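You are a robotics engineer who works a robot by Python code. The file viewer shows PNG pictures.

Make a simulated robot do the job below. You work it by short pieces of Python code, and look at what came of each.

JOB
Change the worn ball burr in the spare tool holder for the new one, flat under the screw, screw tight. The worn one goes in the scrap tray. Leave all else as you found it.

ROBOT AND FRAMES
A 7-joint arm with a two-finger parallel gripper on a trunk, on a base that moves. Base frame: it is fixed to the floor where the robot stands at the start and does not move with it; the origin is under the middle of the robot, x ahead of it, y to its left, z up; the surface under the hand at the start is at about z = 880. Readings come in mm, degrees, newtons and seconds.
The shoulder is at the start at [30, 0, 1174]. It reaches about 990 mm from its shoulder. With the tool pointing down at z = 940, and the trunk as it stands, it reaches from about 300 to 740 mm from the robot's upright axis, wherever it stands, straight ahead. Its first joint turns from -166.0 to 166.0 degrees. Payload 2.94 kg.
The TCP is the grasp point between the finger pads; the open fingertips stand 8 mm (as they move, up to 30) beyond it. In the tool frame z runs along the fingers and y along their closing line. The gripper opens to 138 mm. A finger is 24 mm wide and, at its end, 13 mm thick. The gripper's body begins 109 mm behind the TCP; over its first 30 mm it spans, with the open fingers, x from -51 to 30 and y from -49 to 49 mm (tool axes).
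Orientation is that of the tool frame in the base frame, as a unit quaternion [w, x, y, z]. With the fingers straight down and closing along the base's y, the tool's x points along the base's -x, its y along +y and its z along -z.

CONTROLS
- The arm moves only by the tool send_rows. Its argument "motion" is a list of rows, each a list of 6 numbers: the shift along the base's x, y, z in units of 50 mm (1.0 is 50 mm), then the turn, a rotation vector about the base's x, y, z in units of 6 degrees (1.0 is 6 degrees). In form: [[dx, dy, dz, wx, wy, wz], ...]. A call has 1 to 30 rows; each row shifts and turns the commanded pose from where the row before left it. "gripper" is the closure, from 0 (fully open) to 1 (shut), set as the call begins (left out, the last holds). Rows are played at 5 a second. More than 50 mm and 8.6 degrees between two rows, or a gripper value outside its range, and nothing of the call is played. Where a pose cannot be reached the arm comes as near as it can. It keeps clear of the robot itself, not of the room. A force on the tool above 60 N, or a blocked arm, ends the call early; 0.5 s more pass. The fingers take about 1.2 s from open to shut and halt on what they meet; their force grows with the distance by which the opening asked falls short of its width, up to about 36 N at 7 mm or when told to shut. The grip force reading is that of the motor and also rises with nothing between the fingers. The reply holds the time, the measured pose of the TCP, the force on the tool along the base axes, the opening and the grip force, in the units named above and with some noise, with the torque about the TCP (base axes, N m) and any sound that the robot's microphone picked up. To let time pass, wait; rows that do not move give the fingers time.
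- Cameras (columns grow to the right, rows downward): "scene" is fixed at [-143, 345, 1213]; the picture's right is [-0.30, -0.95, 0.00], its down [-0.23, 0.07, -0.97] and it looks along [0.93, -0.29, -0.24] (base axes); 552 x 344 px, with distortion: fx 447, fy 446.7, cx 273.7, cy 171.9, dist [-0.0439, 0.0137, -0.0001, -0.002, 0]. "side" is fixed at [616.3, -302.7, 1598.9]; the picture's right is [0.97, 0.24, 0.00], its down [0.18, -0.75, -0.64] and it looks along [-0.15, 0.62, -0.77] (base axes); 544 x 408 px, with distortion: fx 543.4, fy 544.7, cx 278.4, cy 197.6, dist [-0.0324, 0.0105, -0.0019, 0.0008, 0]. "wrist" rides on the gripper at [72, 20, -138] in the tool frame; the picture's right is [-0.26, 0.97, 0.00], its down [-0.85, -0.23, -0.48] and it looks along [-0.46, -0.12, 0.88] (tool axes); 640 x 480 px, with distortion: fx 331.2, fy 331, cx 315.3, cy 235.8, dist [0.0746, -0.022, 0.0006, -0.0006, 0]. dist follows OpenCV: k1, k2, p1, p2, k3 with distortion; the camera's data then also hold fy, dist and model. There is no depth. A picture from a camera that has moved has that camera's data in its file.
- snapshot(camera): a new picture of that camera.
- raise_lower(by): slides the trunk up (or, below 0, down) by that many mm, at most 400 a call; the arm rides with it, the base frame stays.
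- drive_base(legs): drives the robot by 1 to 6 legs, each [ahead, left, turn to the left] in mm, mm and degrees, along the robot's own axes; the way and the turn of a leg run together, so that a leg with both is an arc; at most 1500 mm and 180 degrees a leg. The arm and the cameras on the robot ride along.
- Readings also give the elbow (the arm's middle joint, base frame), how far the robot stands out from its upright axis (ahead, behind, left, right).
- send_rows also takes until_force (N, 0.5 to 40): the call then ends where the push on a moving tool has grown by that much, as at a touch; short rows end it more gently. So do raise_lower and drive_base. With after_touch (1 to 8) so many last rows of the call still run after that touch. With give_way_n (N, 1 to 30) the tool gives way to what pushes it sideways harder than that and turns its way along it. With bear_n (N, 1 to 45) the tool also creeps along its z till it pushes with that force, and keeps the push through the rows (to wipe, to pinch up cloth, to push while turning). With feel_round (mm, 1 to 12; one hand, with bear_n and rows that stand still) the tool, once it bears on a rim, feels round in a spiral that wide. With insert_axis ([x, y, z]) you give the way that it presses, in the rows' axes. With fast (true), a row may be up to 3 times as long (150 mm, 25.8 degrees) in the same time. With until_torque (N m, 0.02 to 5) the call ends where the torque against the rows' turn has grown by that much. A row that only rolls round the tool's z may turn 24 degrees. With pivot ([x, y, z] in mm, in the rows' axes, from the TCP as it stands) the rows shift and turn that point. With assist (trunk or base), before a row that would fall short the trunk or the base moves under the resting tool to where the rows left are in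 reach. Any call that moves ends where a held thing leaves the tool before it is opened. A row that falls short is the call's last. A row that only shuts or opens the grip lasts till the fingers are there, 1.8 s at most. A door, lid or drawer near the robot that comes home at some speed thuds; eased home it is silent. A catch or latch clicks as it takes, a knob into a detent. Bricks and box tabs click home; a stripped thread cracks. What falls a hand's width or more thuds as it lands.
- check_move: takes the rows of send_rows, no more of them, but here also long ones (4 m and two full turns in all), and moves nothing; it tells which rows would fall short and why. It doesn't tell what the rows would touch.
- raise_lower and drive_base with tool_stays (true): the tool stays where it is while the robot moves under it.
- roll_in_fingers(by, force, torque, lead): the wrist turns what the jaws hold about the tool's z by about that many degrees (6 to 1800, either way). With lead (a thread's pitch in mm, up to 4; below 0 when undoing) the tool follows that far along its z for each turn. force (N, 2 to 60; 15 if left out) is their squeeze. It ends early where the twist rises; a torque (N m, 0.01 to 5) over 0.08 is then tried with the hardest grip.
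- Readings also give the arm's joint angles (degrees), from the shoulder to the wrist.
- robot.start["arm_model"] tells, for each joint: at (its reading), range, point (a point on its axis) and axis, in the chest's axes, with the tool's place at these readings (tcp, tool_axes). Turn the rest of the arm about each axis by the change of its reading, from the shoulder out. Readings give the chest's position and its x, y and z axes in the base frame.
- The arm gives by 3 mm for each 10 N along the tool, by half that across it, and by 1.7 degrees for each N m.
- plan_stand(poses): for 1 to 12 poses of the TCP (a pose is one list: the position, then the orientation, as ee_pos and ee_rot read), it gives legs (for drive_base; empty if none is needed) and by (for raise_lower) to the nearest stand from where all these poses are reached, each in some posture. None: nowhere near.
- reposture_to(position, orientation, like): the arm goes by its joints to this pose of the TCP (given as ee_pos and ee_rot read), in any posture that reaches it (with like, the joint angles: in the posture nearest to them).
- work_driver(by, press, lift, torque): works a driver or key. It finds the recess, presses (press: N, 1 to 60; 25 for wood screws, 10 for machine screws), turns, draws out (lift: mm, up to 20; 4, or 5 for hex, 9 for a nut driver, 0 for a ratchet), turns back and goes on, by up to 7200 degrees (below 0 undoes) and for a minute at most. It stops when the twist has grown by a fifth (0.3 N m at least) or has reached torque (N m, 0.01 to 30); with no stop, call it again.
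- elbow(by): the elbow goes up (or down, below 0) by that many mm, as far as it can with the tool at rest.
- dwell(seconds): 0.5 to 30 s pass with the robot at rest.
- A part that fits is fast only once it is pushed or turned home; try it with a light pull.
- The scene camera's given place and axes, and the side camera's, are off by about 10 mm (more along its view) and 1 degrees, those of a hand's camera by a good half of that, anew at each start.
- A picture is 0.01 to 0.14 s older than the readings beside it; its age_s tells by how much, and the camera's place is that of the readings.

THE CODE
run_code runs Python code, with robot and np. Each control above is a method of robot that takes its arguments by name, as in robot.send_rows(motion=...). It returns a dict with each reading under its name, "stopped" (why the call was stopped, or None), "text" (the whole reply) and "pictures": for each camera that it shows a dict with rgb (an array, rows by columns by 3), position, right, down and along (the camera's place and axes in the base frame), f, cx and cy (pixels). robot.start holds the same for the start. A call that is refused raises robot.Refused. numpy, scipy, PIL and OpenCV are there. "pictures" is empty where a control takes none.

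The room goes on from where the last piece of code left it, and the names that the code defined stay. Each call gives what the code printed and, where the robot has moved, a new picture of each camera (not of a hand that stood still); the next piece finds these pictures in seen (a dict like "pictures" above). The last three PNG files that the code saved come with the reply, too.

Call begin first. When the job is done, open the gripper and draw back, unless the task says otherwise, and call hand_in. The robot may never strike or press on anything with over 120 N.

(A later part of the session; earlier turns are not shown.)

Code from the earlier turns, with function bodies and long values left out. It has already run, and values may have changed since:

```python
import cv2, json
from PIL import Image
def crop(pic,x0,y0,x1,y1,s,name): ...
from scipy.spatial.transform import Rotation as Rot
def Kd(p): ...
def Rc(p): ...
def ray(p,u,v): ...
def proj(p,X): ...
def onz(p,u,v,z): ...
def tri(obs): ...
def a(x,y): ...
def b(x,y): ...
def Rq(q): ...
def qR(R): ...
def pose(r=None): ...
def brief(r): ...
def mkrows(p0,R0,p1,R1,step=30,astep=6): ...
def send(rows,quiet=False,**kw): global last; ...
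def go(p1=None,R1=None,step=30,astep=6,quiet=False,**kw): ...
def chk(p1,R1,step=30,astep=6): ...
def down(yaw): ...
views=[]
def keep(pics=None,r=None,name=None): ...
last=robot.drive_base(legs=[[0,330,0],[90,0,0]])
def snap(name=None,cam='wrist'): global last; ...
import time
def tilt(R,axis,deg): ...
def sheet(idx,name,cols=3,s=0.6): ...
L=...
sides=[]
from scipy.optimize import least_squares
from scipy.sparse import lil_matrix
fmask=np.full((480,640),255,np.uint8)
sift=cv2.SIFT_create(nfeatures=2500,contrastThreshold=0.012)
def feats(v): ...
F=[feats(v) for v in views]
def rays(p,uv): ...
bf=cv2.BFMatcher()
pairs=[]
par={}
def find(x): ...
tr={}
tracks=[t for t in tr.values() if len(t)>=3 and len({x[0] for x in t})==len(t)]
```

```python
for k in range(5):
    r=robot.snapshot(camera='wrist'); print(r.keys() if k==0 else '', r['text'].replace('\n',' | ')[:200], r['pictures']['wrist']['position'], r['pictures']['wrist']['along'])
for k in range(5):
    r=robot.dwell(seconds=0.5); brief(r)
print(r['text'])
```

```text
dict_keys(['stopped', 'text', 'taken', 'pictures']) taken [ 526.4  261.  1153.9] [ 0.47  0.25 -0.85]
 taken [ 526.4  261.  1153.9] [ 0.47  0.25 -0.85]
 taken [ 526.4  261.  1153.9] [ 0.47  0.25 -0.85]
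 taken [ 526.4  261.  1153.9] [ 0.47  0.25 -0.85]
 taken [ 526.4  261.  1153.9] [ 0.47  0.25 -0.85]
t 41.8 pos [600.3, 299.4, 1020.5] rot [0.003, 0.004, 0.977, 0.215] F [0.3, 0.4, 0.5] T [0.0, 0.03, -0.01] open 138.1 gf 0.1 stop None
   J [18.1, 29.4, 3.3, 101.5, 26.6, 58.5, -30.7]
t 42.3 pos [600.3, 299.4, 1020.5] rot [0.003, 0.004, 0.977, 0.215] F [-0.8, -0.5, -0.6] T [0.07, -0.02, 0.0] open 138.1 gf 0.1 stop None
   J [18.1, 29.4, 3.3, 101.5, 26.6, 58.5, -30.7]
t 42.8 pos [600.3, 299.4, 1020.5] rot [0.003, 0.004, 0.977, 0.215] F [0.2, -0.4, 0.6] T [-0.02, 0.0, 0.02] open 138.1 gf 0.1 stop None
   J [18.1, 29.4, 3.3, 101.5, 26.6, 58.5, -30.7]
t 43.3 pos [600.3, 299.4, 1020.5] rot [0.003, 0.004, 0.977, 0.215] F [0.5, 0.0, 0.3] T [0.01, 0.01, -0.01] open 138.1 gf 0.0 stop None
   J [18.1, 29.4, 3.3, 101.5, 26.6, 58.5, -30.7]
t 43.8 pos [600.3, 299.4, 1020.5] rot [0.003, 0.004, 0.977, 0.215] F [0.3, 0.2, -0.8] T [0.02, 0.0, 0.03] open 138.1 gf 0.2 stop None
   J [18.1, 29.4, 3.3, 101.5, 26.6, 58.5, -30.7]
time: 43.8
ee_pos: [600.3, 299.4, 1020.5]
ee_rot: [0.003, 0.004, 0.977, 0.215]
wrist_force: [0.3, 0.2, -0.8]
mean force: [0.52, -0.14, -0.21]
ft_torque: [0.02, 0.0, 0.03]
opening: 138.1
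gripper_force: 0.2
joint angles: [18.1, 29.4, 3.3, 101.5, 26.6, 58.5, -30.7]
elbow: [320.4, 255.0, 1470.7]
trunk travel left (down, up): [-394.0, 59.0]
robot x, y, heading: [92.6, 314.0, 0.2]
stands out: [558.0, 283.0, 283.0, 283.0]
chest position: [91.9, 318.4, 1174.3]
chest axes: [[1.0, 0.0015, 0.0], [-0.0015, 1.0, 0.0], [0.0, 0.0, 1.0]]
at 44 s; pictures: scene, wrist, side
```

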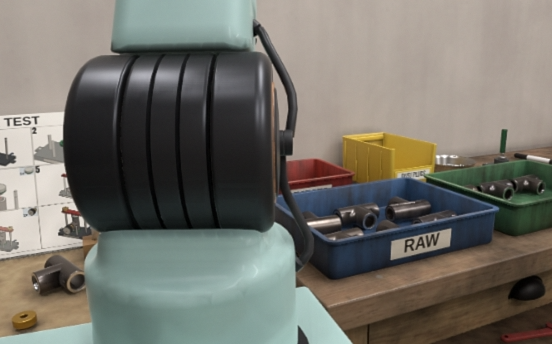

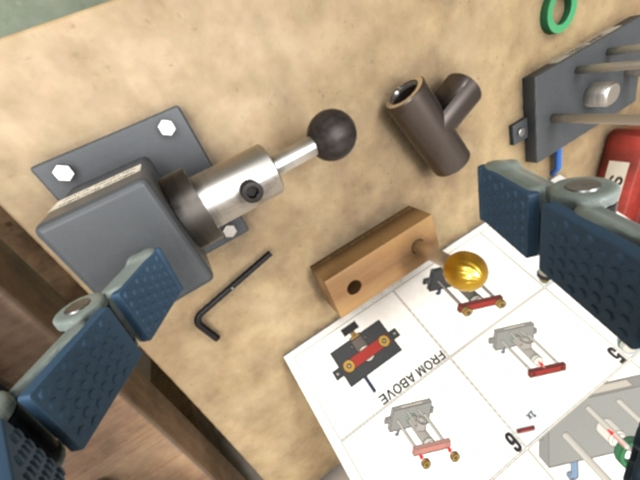

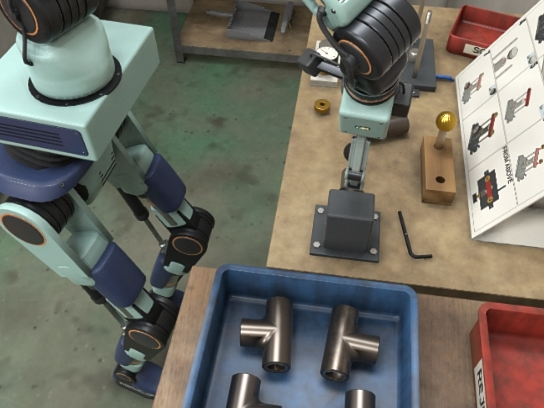

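```python
nv=len(views)
obs=[(ti,i,*F[i][0][k]) for ti,t in enumerate(tracks) for i,k in t]
oT=np.array([o[0] for o in obs]);oV=np.array([o[1] for o in obs]);oU=np.array([o[2:] for o in obs])
K0,d0=Kd(views[0])
oN=cv2.undistortPointsIter(oU.reshape(-1,1,2),K0,d0,None,None,(3,50,1e-9))[:,0]
X0=np.array([tri([(views[i],*F[i][0][k]) for i,k in t])[0] for t in tracks])
VR=Rot.from_matrix([Rc(v) for v in views]);VP=np.array([v['position'] for v in views])
def cams(x):
    he=x[:6];pv=x[6:6+6*nv].reshape(nv,6)
    R=VR*Rot.from_rotvec(he[3:],degrees=True)*Rot.from_rotvec(pv[:,3:],degrees=True)
    p=VP+VR.apply(he[:3])+pv[:,:3]
    return R,p,pv
def res(x):
    R,p,pv=cams(x);X=x[6+6*nv:].reshape(-1,3)
    Xc=R[oV].inv().apply(X[oT]-p[oV])
    e=(Xc[:,:2]/Xc[:,2:]-oN)*331/0.4
    return np.r_[e.ravel(),(pv/np.array([.5,.5,.5,.1,.1,.1])).ravel()]
x0=np.r_[np.zeros(6+6*nv),X0.ravel()]
Sp=lil_matrix((2*len(obs)+6*nv,len(x0)),dtype=int)
for n,(t,v) in enumerate(zip(oT,oV)):
    Sp[2*n:2*n+2,:6]=1;Sp[2*n:2*n+2,6+6*v:12+6*v]=1;Sp[2*n:2*n+2,6+6*nv+3*t:9+6*nv+3*t]=1
for k in range(6*nv): Sp[2*len(obs)+k,6+k]=1
t0=time.time()
sol=least_squares(res,x0,jac_sparsity=Sp,loss='soft_l1',x_scale='jac',max_nfev=60)
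print(time.time()-t0,sol.cost,sol.nfev,'he',sol.x[:6]); print(sol.x[6:6+6*nv].reshape(nv,6))
e=res(sol.x)[:2*len(obs)]*0.4; print('median px',np.median(np.abs(e)))
Xs=sol.x[6+6*nv:].reshape(-1,3)
m=(Xs[:,2]<872)&(Xs[:,2]>845)&(Xs[:,1]>160)&(Xs[:,0]<790)
print(np.percentile(Xs[m,2],[10,25,50,75,90]),m.sum())
```

```text
1.2805206775665283 28355.51157518782 60 he [-0.2   0.31  0.34  0.05  0.03  0.09]
[[-2.22 -0.66  0.23  0.17 -0.02  0.04]
 [ 2.95  0.12  0.02 -0.02  0.09  0.06]
 [ 1.12 -1.44 -0.31 -0.02 -0.14  0.03]
 [-0.05 -0.47  0.28  0.12 -0.02 -0.16]
 [-1.69  0.15 -1.01  0.08 -0.14 -0.19]
 [ 0.19 -0.13  0.7   0.08  0.11  0.  ]
 [-0.29 -0.3   0.88 -0.07  0.09  0.18]
 [-2.38  0.45 -1.08 -0.05  0.16  0.24]
 [-0.02 -1.29  1.34 -0.06 -0.03  0.09]
 [-0.86 -4.48  1.56 -0.05  0.27  0.21]
 [ 4.11 -0.44  1.31 -0.17 -0.07 -0.07]
 [-1.43 -0.11  0.15  0.11 -0.03  0.14]
 [ 0.27  2.38  1.06  0.18  0.27 -0.02]]
median px 0.19789905234396538
[858.16 859.17 859.73 861.99 867.26] 143
at 44 s; pictures: none, as the robot has not moved
```

```python
from scipy.optimize._numdiff import approx_derivative, group_columns
import scipy.sparse as sps, scipy.sparse.linalg as spl
Spc=Sp.tocsc(); grp=group_columns(Spc)
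x=x0.copy(); no=2*len(obs)
for it in range(25):
    r_=res(x); J=approx_derivative(res,x,method='2-point',abs_step=1e-4,sparsity=(Spc,grp)).tocsr()
    en=np.linalg.norm(r_[:no].reshape(-1,2),axis=1)
    c=max(1.5,20*0.7**it)
    w=np.r_[np.repeat(1/(1+(en/c)**2),2),np.ones(6*nv)]
    H=(J.T@sps.diags(w)@J+1e-4*sps.eye(len(x))).tocsc()
    dx=-spl.spsolve(H,J.T@(w*r_)); x+=dx
print('he',x[:6],np.abs(dx[:6]).max()); print(x[6:6+6*nv].reshape(nv,6)); print('median px',np.median(en)*0.4,(en>3).mean())
Hi=np.linalg.inv(H.toarray()); print('sd',np.sqrt(np.diag(Hi)[:6]))
Xs=x[6+6*nv:].reshape(-1,3)
m=(Xs[:,2]<872)&(Xs[:,2]>845)&(Xs[:,1]>160)&(Xs[:,0]<790)
print(np.percentile(Xs[m,2],[10,25,50,75,90]),m.sum())
```

```text
he [-0.47 -1.67 17.89  0.23  0.18  0.22] 0.0021040422815688676
[[-0.38  0.46 -0.39  0.09 -0.04 -0.02]
 [ 0.74 -0.    0.05  0.02 -0.08 -0.03]
 [-0.26 -0.05 -0.43 -0.01 -0.11  0.04]
 [ 0.53 -0.19 -0.25 -0.08 -0.03 -0.08]
 [-0.47  0.2  -0.52  0.02  0.05  0.03]
 [ 0.41 -0.65  0.21  0.03  0.04 -0.01]
 [ 0.3   0.33  0.65 -0.08 -0.01  0.06]
 [-1.22  0.26 -0.83  0.05  0.02  0.07]
 [-0.24 -0.59  0.77 -0.11 -0.08 -0.03]
 [ 0.62  0.09 -0.49  0.06  0.1   0.01]
 [ 0.16 -0.64  0.44  0.02 -0.01 -0.01]
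 [ 0.42  0.6   0.47 -0.02  0.02  0.04]
 [-0.61  0.17  0.31  0.02  0.14 -0.07]]
median px 0.23416949199109338 0.14271653543307086
sd [0.28 0.39 1.06 0.04 0.07 0.11]
[857.46 858.7  859.57 860.89 866.38] 159
at 44 s; pictures: none, as the robot has not moved
```

```python
HE=x[:6].copy()
def fix(p,pv=None):
    q=dict(p);R=Rot.from_matrix(Rc(p));pos=np.array(p['position'])+R.apply(HE[:3]);R=R*Rot.from_rotvec(HE[3:],degrees=True)
    if pv is not None: pos=pos+pv[:3];R=R*Rot.from_rotvec(pv[3:],degrees=True)
    M=R.as_matrix();q.update(position=pos,right=M[:,0],down=M[:,1],along=M[:,2]);return q
PV=x[6:6+6*nv].reshape(nv,6)
V=[fix(v,PV[i]) for i,v in enumerate(views)]
last=robot.dwell(seconds=0.5); i=snap(); v=views[i]; R=Rq(v['ee_rot'])
CAMP=R.inv().apply(v['position']-v['ee_pos']); CAMR=R.inv()*Rot.from_matrix(Rc(v)); print(CAMP,CAMR.as_matrix().T)
def toolcam(v,corr=True):
    q=dict(v);M=CAMR.as_matrix();q.update(position=CAMP,right=M[:,0],down=M[:,1],along=M[:,2]);return fix(q) if corr else q
print('true cam in tool',toolcam(v)['position'])
im=cv2.resize(v['rgb'],None,fx=2,fy=2,interpolation=cv2.INTER_CUBIC)
for corr,col in((False,(255,0,0)),(True,(0,255,0))):
    tc=toolcam(v,corr)
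    for sy in(-69,69):
        uv=proj(tc,[[12,sy,-20],[12,sy,8],[-12,sy,8],[-12,sy,-20]])*2+0.5
        cv2.polylines(im,[np.int32(uv*16)],False,col,1,cv2.LINE_AA,4)
Image.fromarray(im).save('a.png')
```

```text
[  72.7    20.59 -137.35] [[-0.26  0.97 -0.  ]
 [-0.85 -0.23 -0.47]
 [-0.46 -0.12  0.88]]
true cam in tool [  66.03   18.32 -120.81]
at 44 s; pictures: scene, wrist, side, a.png
```

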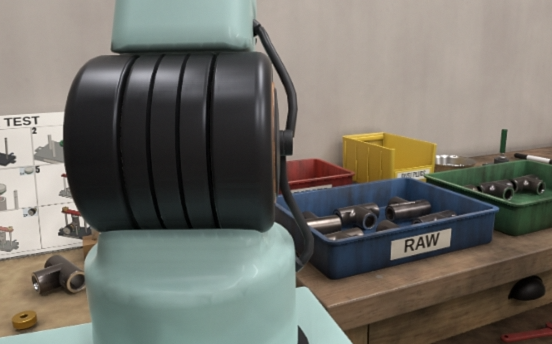

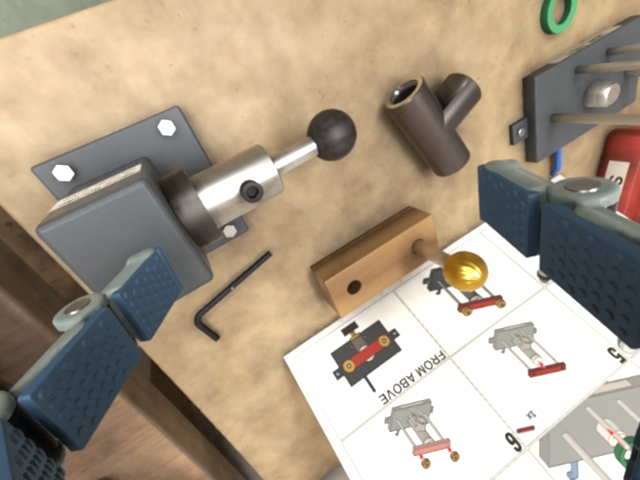

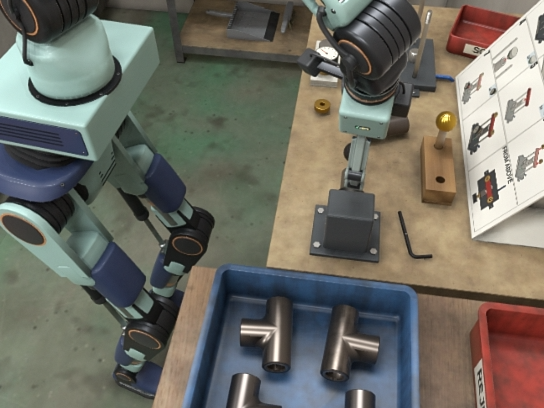

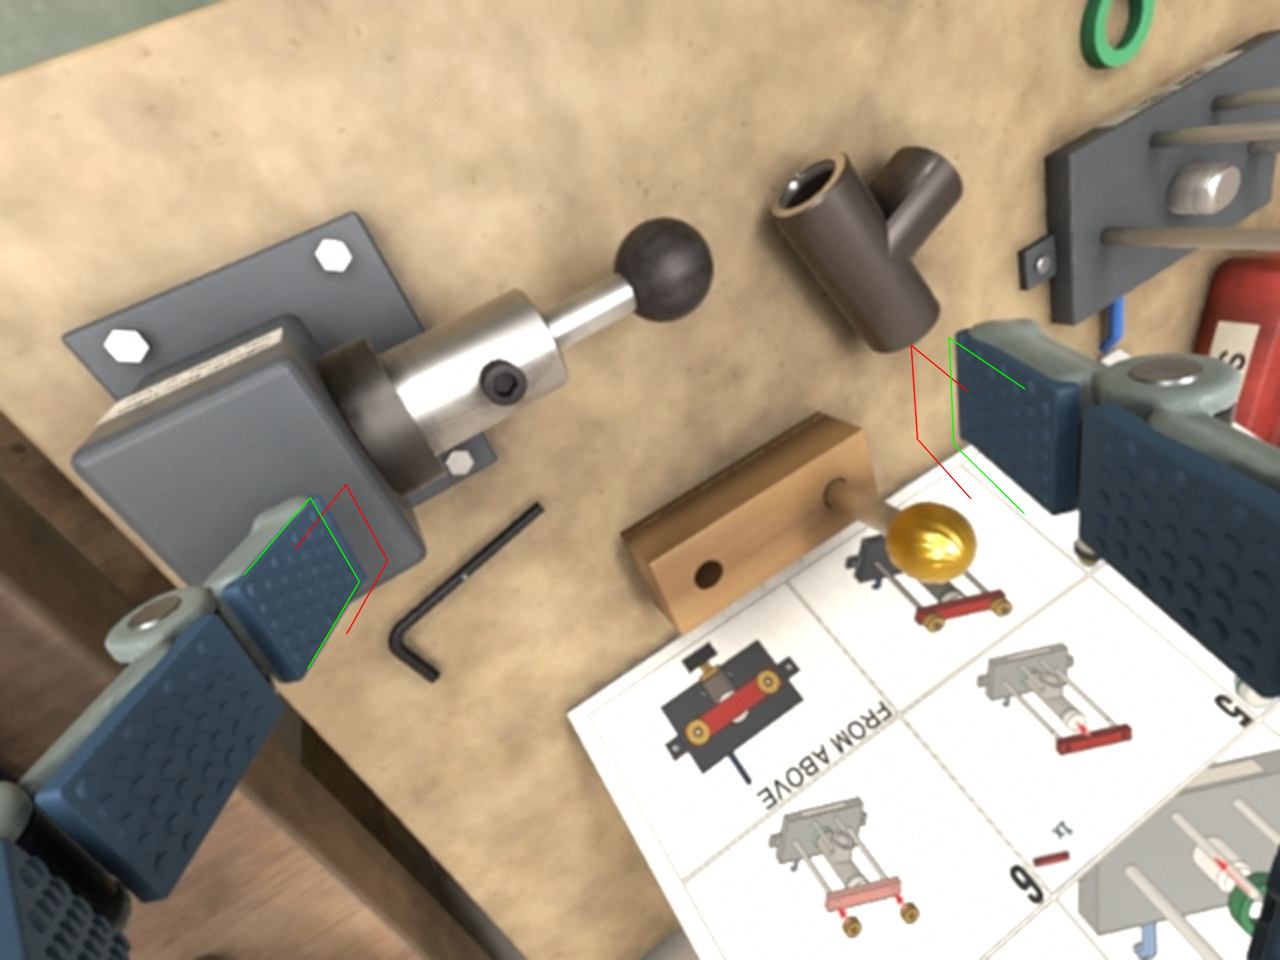

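```python
go([600,300,1060],down(0),quiet=True)
gi=[]
for g in (0.5,0.7,0.8,0.9,0.95,1.0):
    send([[0]*6]*3,gripper=g,quiet=True); last=robot.dwell(seconds=0.5); i=snap(); gi.append(i); views[i]['opening']=last['opening']; print(g,last['opening'],last['gripper_force'])
ims=[]
for i in gi:
    v=views[i]; im=cv2.resize(v['rgb'],None,fx=2,fy=2,interpolation=cv2.INTER_CUBIC); tc=toolcam(v)
    for sy in(-1,1):
        y=sy*v['opening']/2
        for z,col in((30,(255,0,0)),(20,(0,255,0)),(0,(255,255,0))):
            uv=proj(tc,[[12,y,z],[-12,y,z]])*2+0.5
            cv2.polylines(im,[np.int32(uv*16)],False,col,1,cv2.LINE_AA,4)
    ims.append(im[260:860,350:950])
Image.fromarray(np.vstack([np.hstack(ims[:3]),np.hstack(ims[3:])])).save('a.png')
```

```text
0.5 69.3 0.1
0.7 41.3 0.1
0.8 27.6 0.0
0.9 13.1 0.0
0.95 7.0 0.0
1.0 0.0 29.2
at 55 s; pictures: scene, wrist, side, a.png
```

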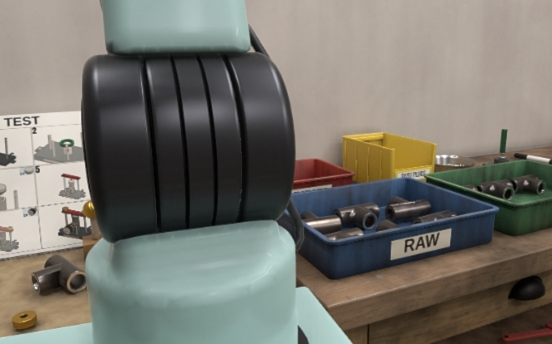

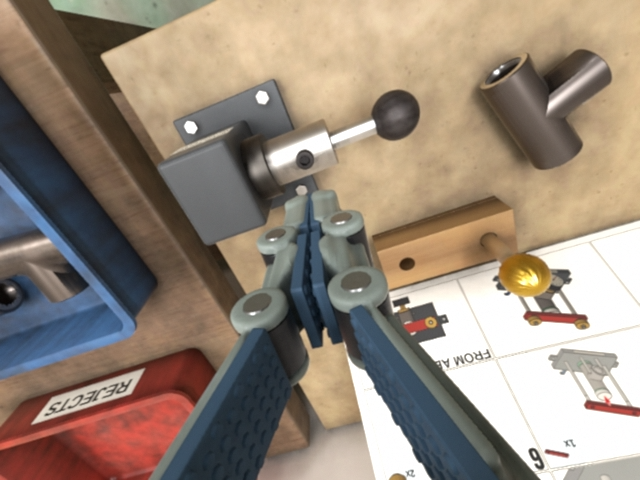

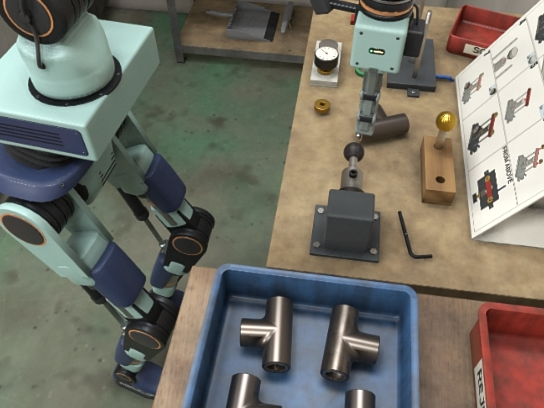

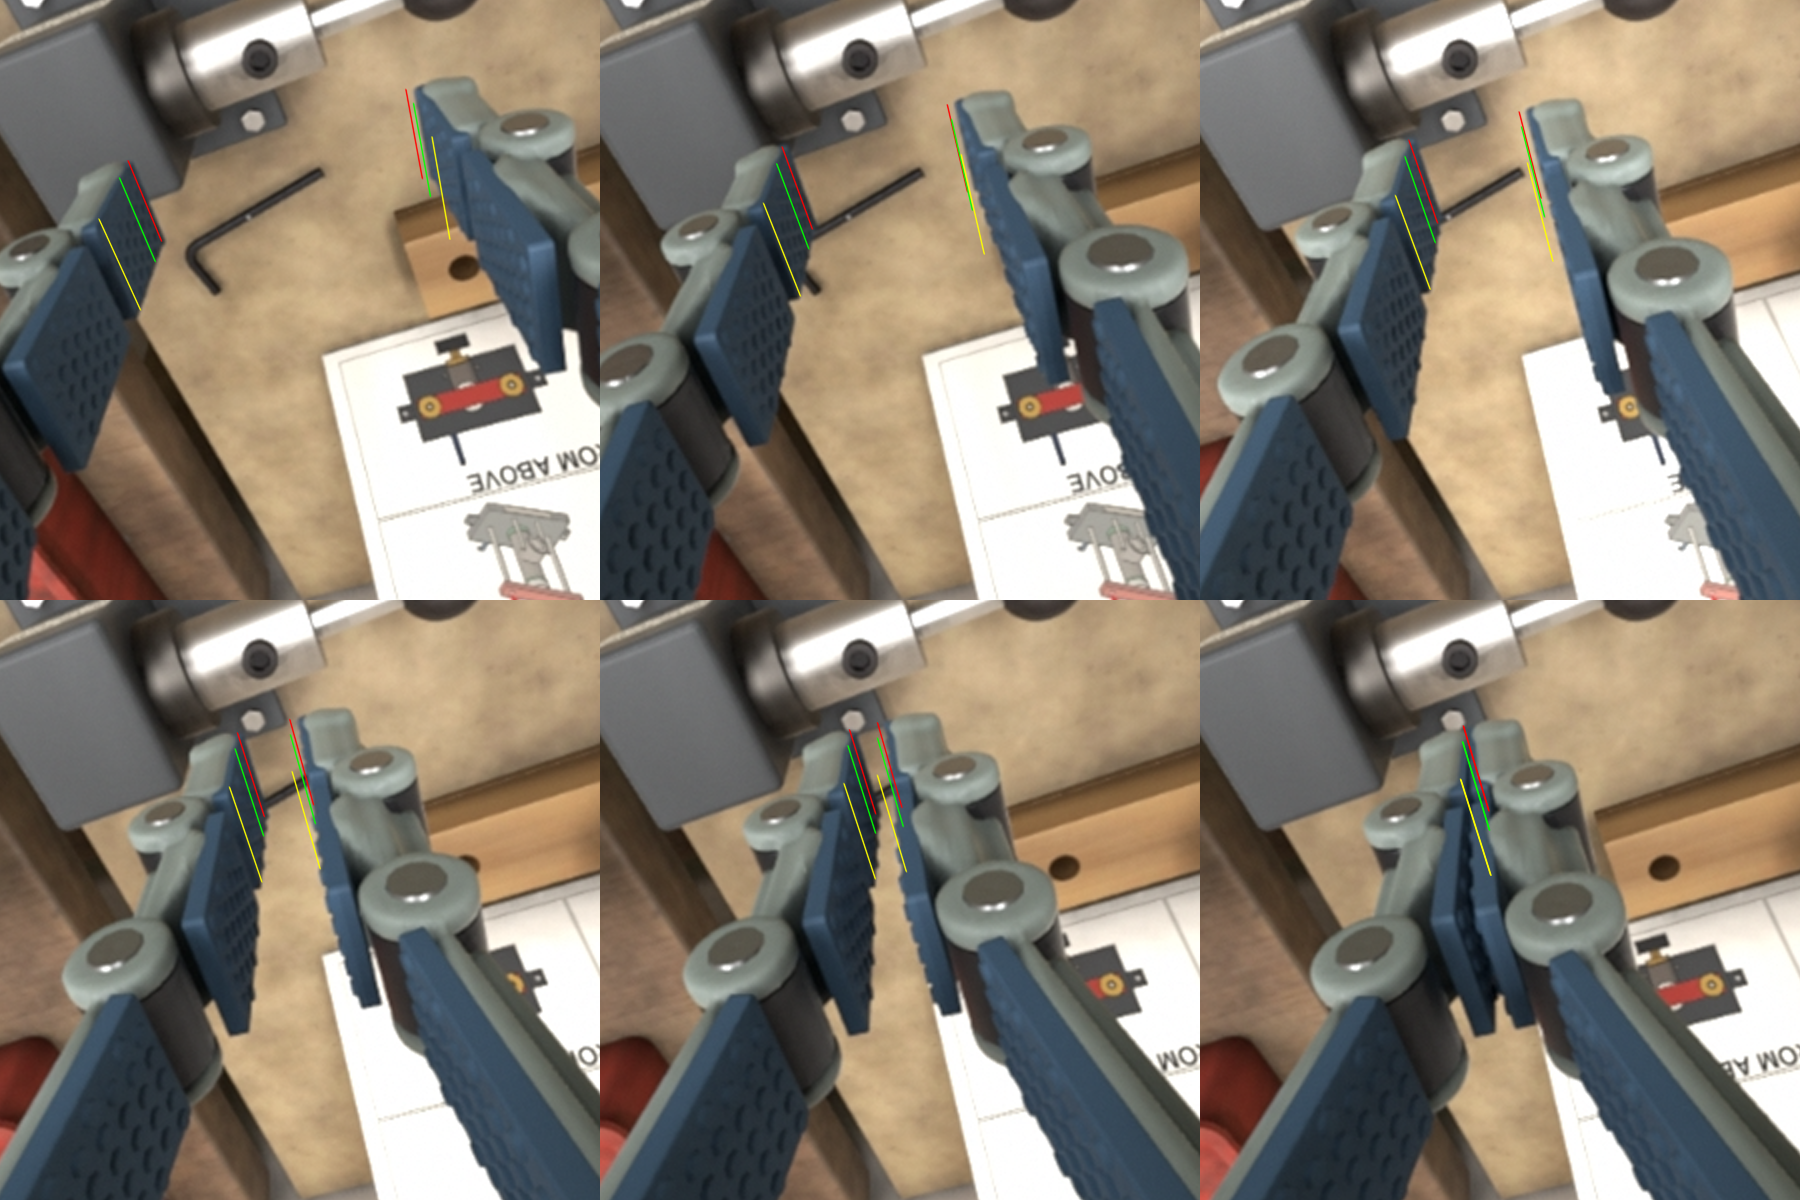

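```python
def ortho(p,o,ex,ey,w,h,s,grid=10,lab=True):
    # plane through o; image right = ex, image down = ey; w,h in mm; s px/mm
    o=np.array(o,float);ex=np.array(ex,float);ey=np.array(ey,float)
    U,Vv=np.meshgrid((np.arange(int(w*s))+0.5)/s-w/2,(np.arange(int(h*s))+0.5)/s-h/2)
    X=o+U[...,None]*ex+Vv[...,None]*ey
    Xc=(X-np.array(p['position']))@Rc(p); xn=Xc[...,0]/Xc[...,2];yn=Xc[...,1]/Xc[...,2]
    K,d=Kd(p);r2=xn*xn+yn*yn;rad=1+d[0]*r2+d[1]*r2*r2
    xd=xn*rad+2*d[2]*xn*yn+d[3]*(r2+2*xn*xn);yd=yn*rad+d[2]*(r2+2*yn*yn)+2*d[3]*xn*yn
    im=cv2.remap(p['rgb'],(K[0,0]*xd+K[0,2]).astype(np.float32),(K[1,1]*yd+K[1,2]).astype(np.float32),cv2.INTER_CUBIC)
    if grid:
        ov=im.copy()
        for k in range(-int(w/2/grid),int(w/2/grid)+1):
            u=int(round((k*grid+w/2)*s-0.5));cv2.line(ov,(u,0),(u,im.shape[0]),(255,0,0) if k==0 else (0,200,255),1)
        for k in range(-int(h/2/grid),int(h/2/grid)+1):
            u=int(round((k*grid+h/2)*s-0.5));cv2.line(ov,(0,u),(im.shape[1],u),(255,0,0) if k==0 else (0,200,255),1)
        im=cv2.addWeighted(ov,0.45,im,0.55,0)
    return im
def top(p,c,w,h,s,grid=10): return ortho(p,c,[1,0,0],[0,-1,0],w,h,s,grid)
def tile(ims,cols,name):
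    ims=list(ims)
    while len(ims)%cols: ims.append(np.zeros_like(ims[0]))
    Image.fromarray(np.vstack([np.hstack(ims[i:i+cols]) for i in range(0,len(ims),cols)])).save(name)
tile([top(V[i],[710,260,862.5],80,110,5) for i in (1,2,3,5,7,8,11,12)],4,'a.png')
tile([top(V[i],[592,295,945],30,30,12,5) for i in (0,1,2,3,4,5,6,7,8,9,11,12)],4,'b.png')
tile([top(V[i],[740,400,893],70,150,4) for i in (0,1,2,3,4,5,11,12)],4,'c.png')
```

```text
at 55 s; pictures: a.png, b.png, c.png
```

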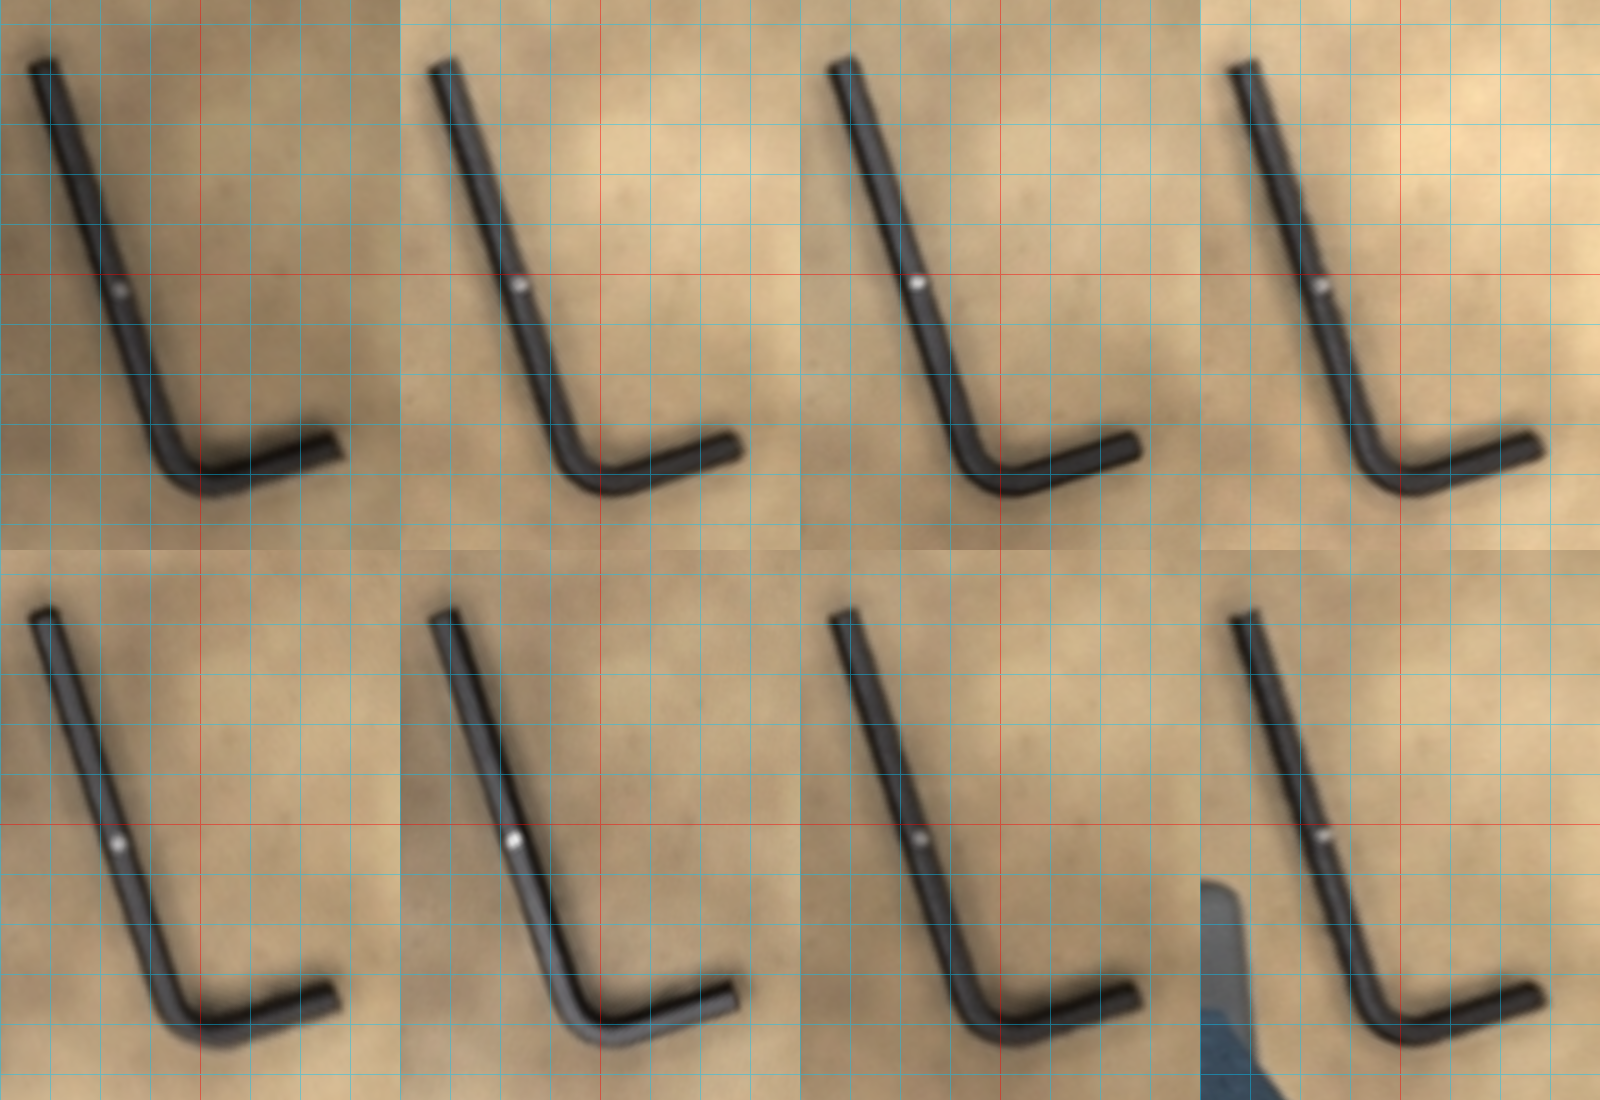

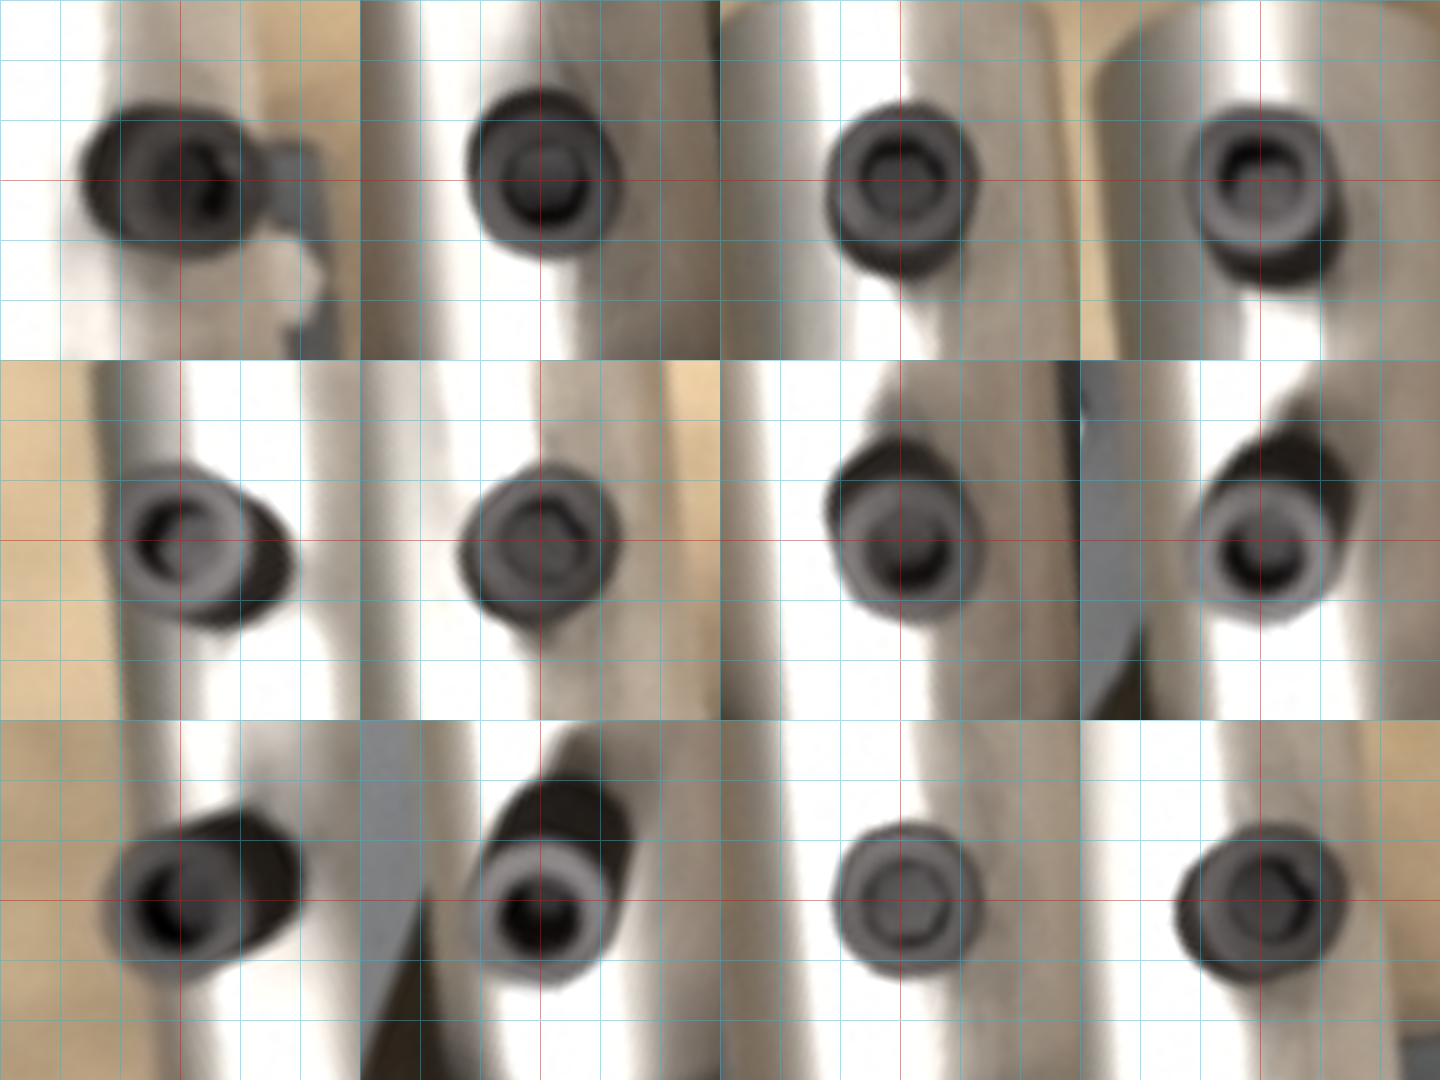

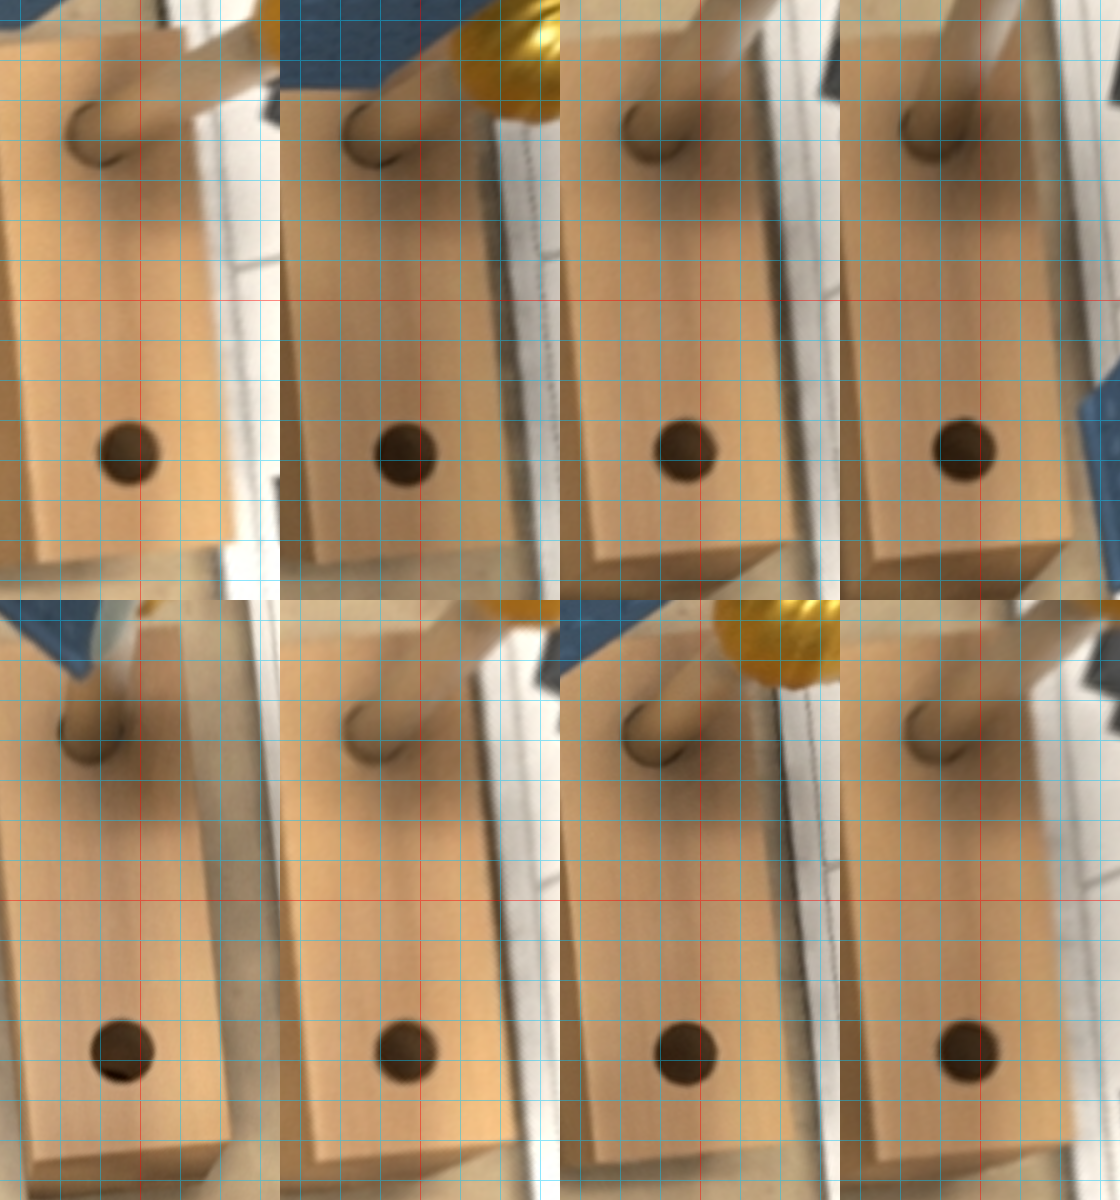

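```python
def blob(p,X,rad,mode,thr=None):
    uv=proj(p,X)[0]; d=np.linalg.norm(np.array(X)-p['position']); rp=rad*331/d
    if not(rp<uv[0]<640-rp and rp<uv[1]<480-rp): return None
    yy,xx=np.mgrid[:480,:640]; m=np.hypot(xx-uv[0],yy-uv[1])<rp
    if (fmask[m]==0).any(): return None
    im=p['rgb'].astype(float); g=im.mean(2)
    if mode=='dark':
        t=(np.percentile(g[m],10)+np.percentile(g[m],85))/2; bm=m&(g<t)
    n,lab,st,ce=cv2.connectedComponentsWithStats(bm.astype(np.uint8)); k=1+np.argmax(st[1:,4])
    return ce[k]
o=[(p,*c) for p in V if (c:=blob(p,[735.6,362.2,895],14,'dark')) is not None]
print('hole',tri(o))
BA_=np.radians(5.7); AX=np.array([-np.sin(BA_),np.cos(BA_),0]); NX=np.array([np.cos(BA_),np.sin(BA_),0]); ZZ=np.array([0,0,1.])
SC=np.array([592.3,294.7,946.])
tile([ortho(V[i],[592.3,294.7,919]+AX*30,AX,NX,150,60,5) for i in (0,1,3,5,6,7,8,11)],2,'a.png')
# side view, vertical plane through the axis
tile([ortho(V[i],[592.3,294.7,919]+AX*10,AX,-ZZ,190,120,4) for i in (0,10,8,4)],2,'b.png')
ims=[]
for i in (0,2,3,5,10,12):
    c=np.array([727.7,442,930.]);dv=c-V[i]['position'];dv[2]=0;dv/=np.linalg.norm(dv)
    ims.append(ortho(V[i],c,np.cross(dv,ZZ),-ZZ,60,120,5))
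tile(ims,6,'c.png')
```

```text
hole (array([735.34, 361.22, 894.77]), [0.01, 0.06, 0.14, 0.09, 0.07, 0.1, 0.25, 0.17, 0.14, 0.02, 0.08])
at 55 s; pictures: a.png, b.png, c.png
```

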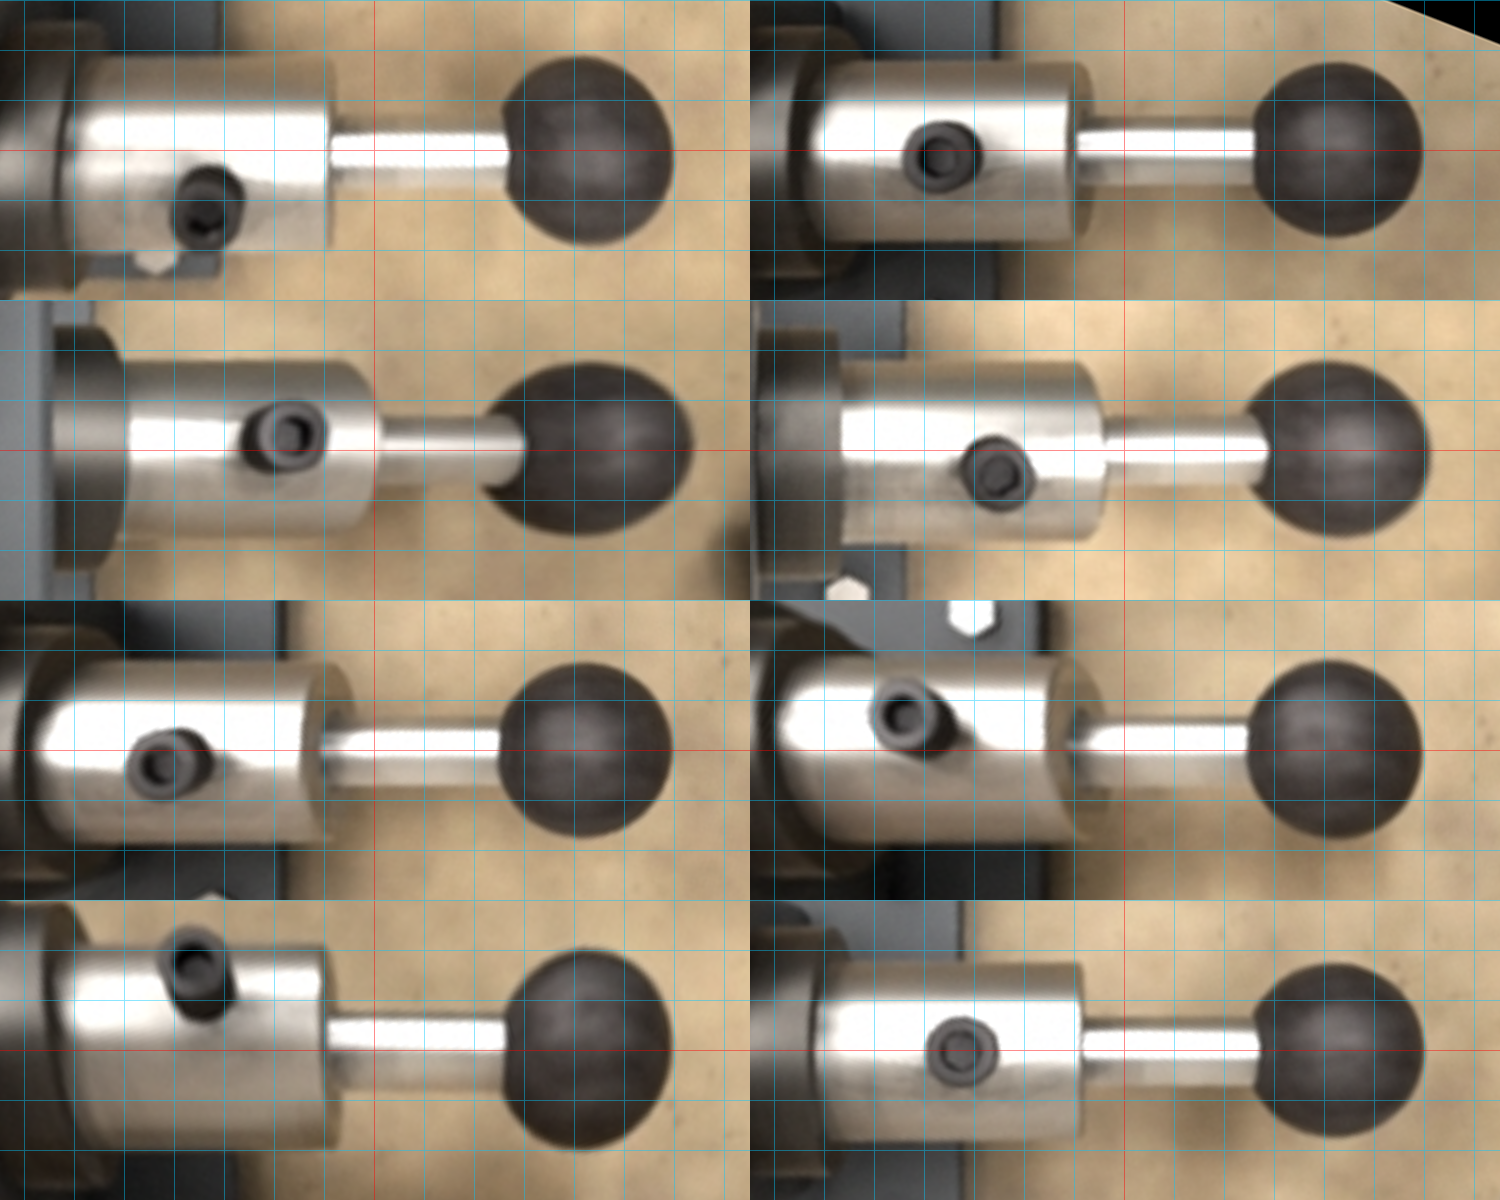

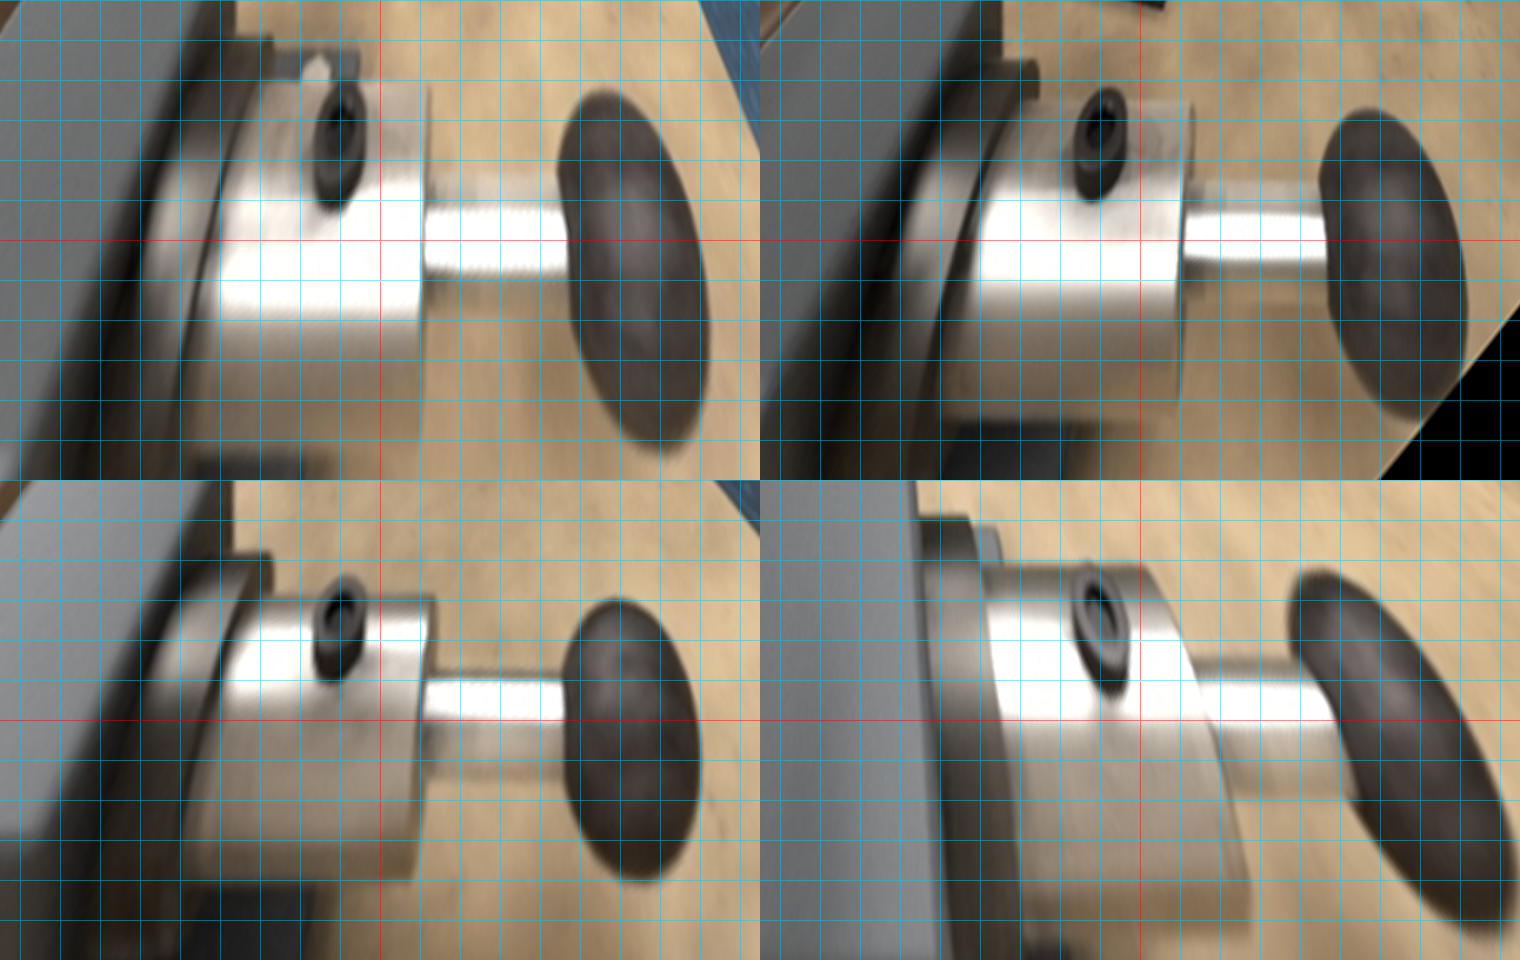

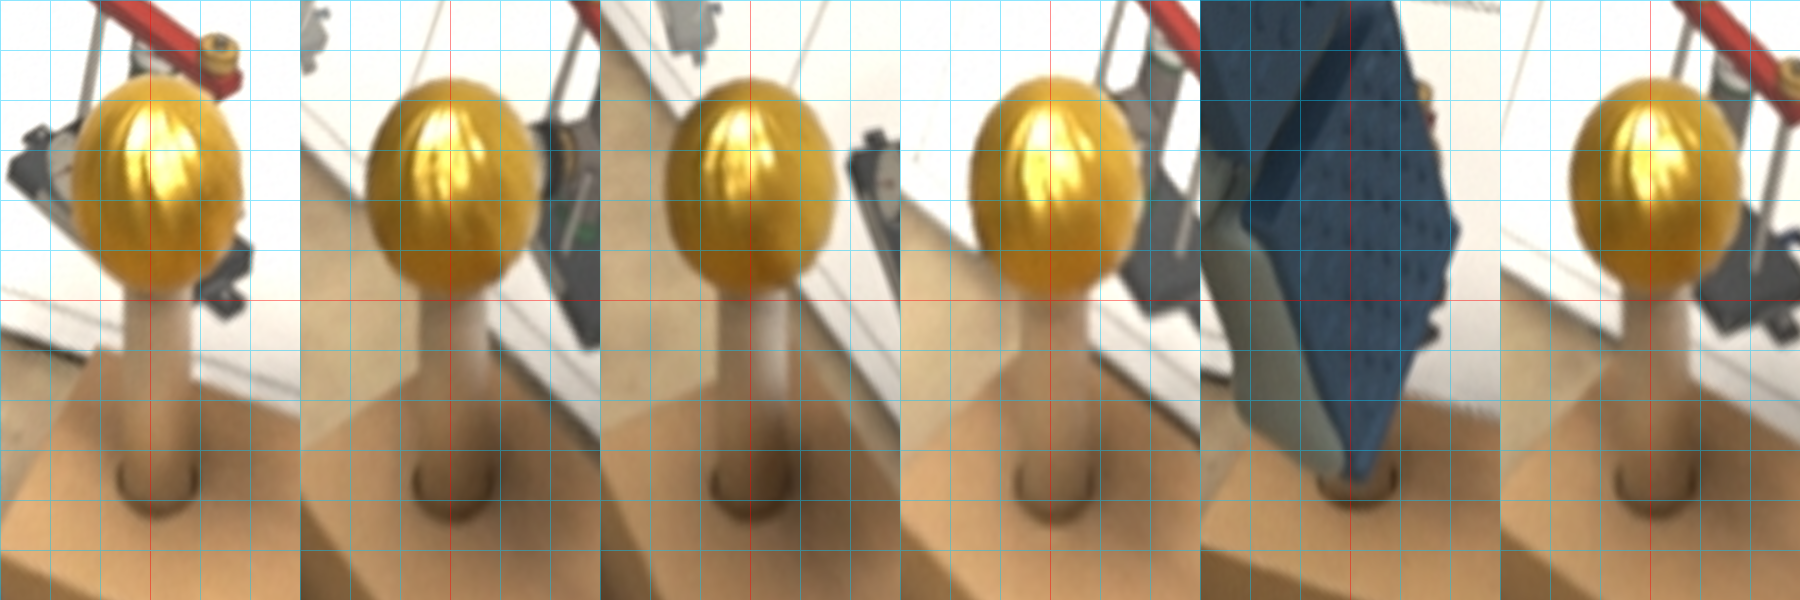

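```python
def settle(t=0.5):
    global last
    last=robot.dwell(seconds=t); return last
def goto(p,R=None,tol=0.4,n=2,quiet=False,**kw):
    if R is None: R=pose()[1]
    r=go(p,R,quiet=True,**kw)
    if r['stopped']: brief(r); return r
    settle()
    for k in range(n):
        p0,R0=pose()
        e=np.linalg.norm(p0-p); ea=np.degrees((R*R0.inv()).magnitude())
        if (e<tol and ea<0.25) or e>8: break
        r=go(p,R,quiet=True,**{a:b for a,b in kw.items() if a=='until_force'})
        if r['stopped']: brief(r); return r
        settle()
    if not quiet: brief(last)
    return last
def Rzx(z,x):
    z=np.array(z,float);z/=np.linalg.norm(z);x=np.array(x,float);x=x-z*(x@z);x/=np.linalg.norm(x)
    return Rot.from_matrix(np.c_[x,np.cross(z,x),z])
def grip(g,n=4):
    send([[0]*6]*n,gripper=g,quiet=True); settle(); print('opening',last['opening'],'gf',last['gripper_force'],'F',last.get('mean force'))
def gmm(w): return 1-w/138.1
def look():
    i=snap(); return fix(views[i])
BZ=859.7
KTIP=np.array([678.7,302.3,BZ+3]); KD=np.array([-0.307,0.952,0]);KD/=np.linalg.norm(KD); KS=np.cross(KD,ZZ)
th=np.radians(20)
RK=Rzx(-np.cos(th)*ZZ+np.sin(th)*KD,KD)
corner=KTIP-KD*(56+3.5); corner[2]=BZ
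PK=corner-RK.apply([-12,1.2,30]); print(PK)
chk(PK+[0,0,130],RK)
grip(gmm(26))
goto(PK+[0,0,130],RK)
chk(PK,RK)
goto(PK+[0,0,25],RK,until_force=8)
w=look()
tile([top(w,[700,260,862.7],100,120,6)],1,'a.png')
```

```text
[695.51 246.27 892.  ]
every row is in reach
opening 25.7 gf 0.0 F [0.09, -0.11, 0.04]
t 62.9 pos [694.3, 247.1, 1023.5] rot [-0.14, 0.579, 0.797, 0.102] F [0.6, 0.4, -0.2] T [-0.01, -0.04, -0.05] open 25.7 gf 0.0 stop None
   J [8.0, 48.0, -12.5, 67.0, 25.9, 79.2, 46.5]
every row is in reach
t 70.6 pos [694.4, 247.9, 917.3] rot [-0.14, 0.58, 0.796, 0.099] F [0.1, 0.4, -0.1] T [0.02, -0.01, 0.01] open 25.7 gf 0.0 stop None
   J [7.9, 56.3, -12.2, 69.8, 28.5, 69.0, 42.7]
at 71 s; pictures: scene, wrist, side, a.png
```

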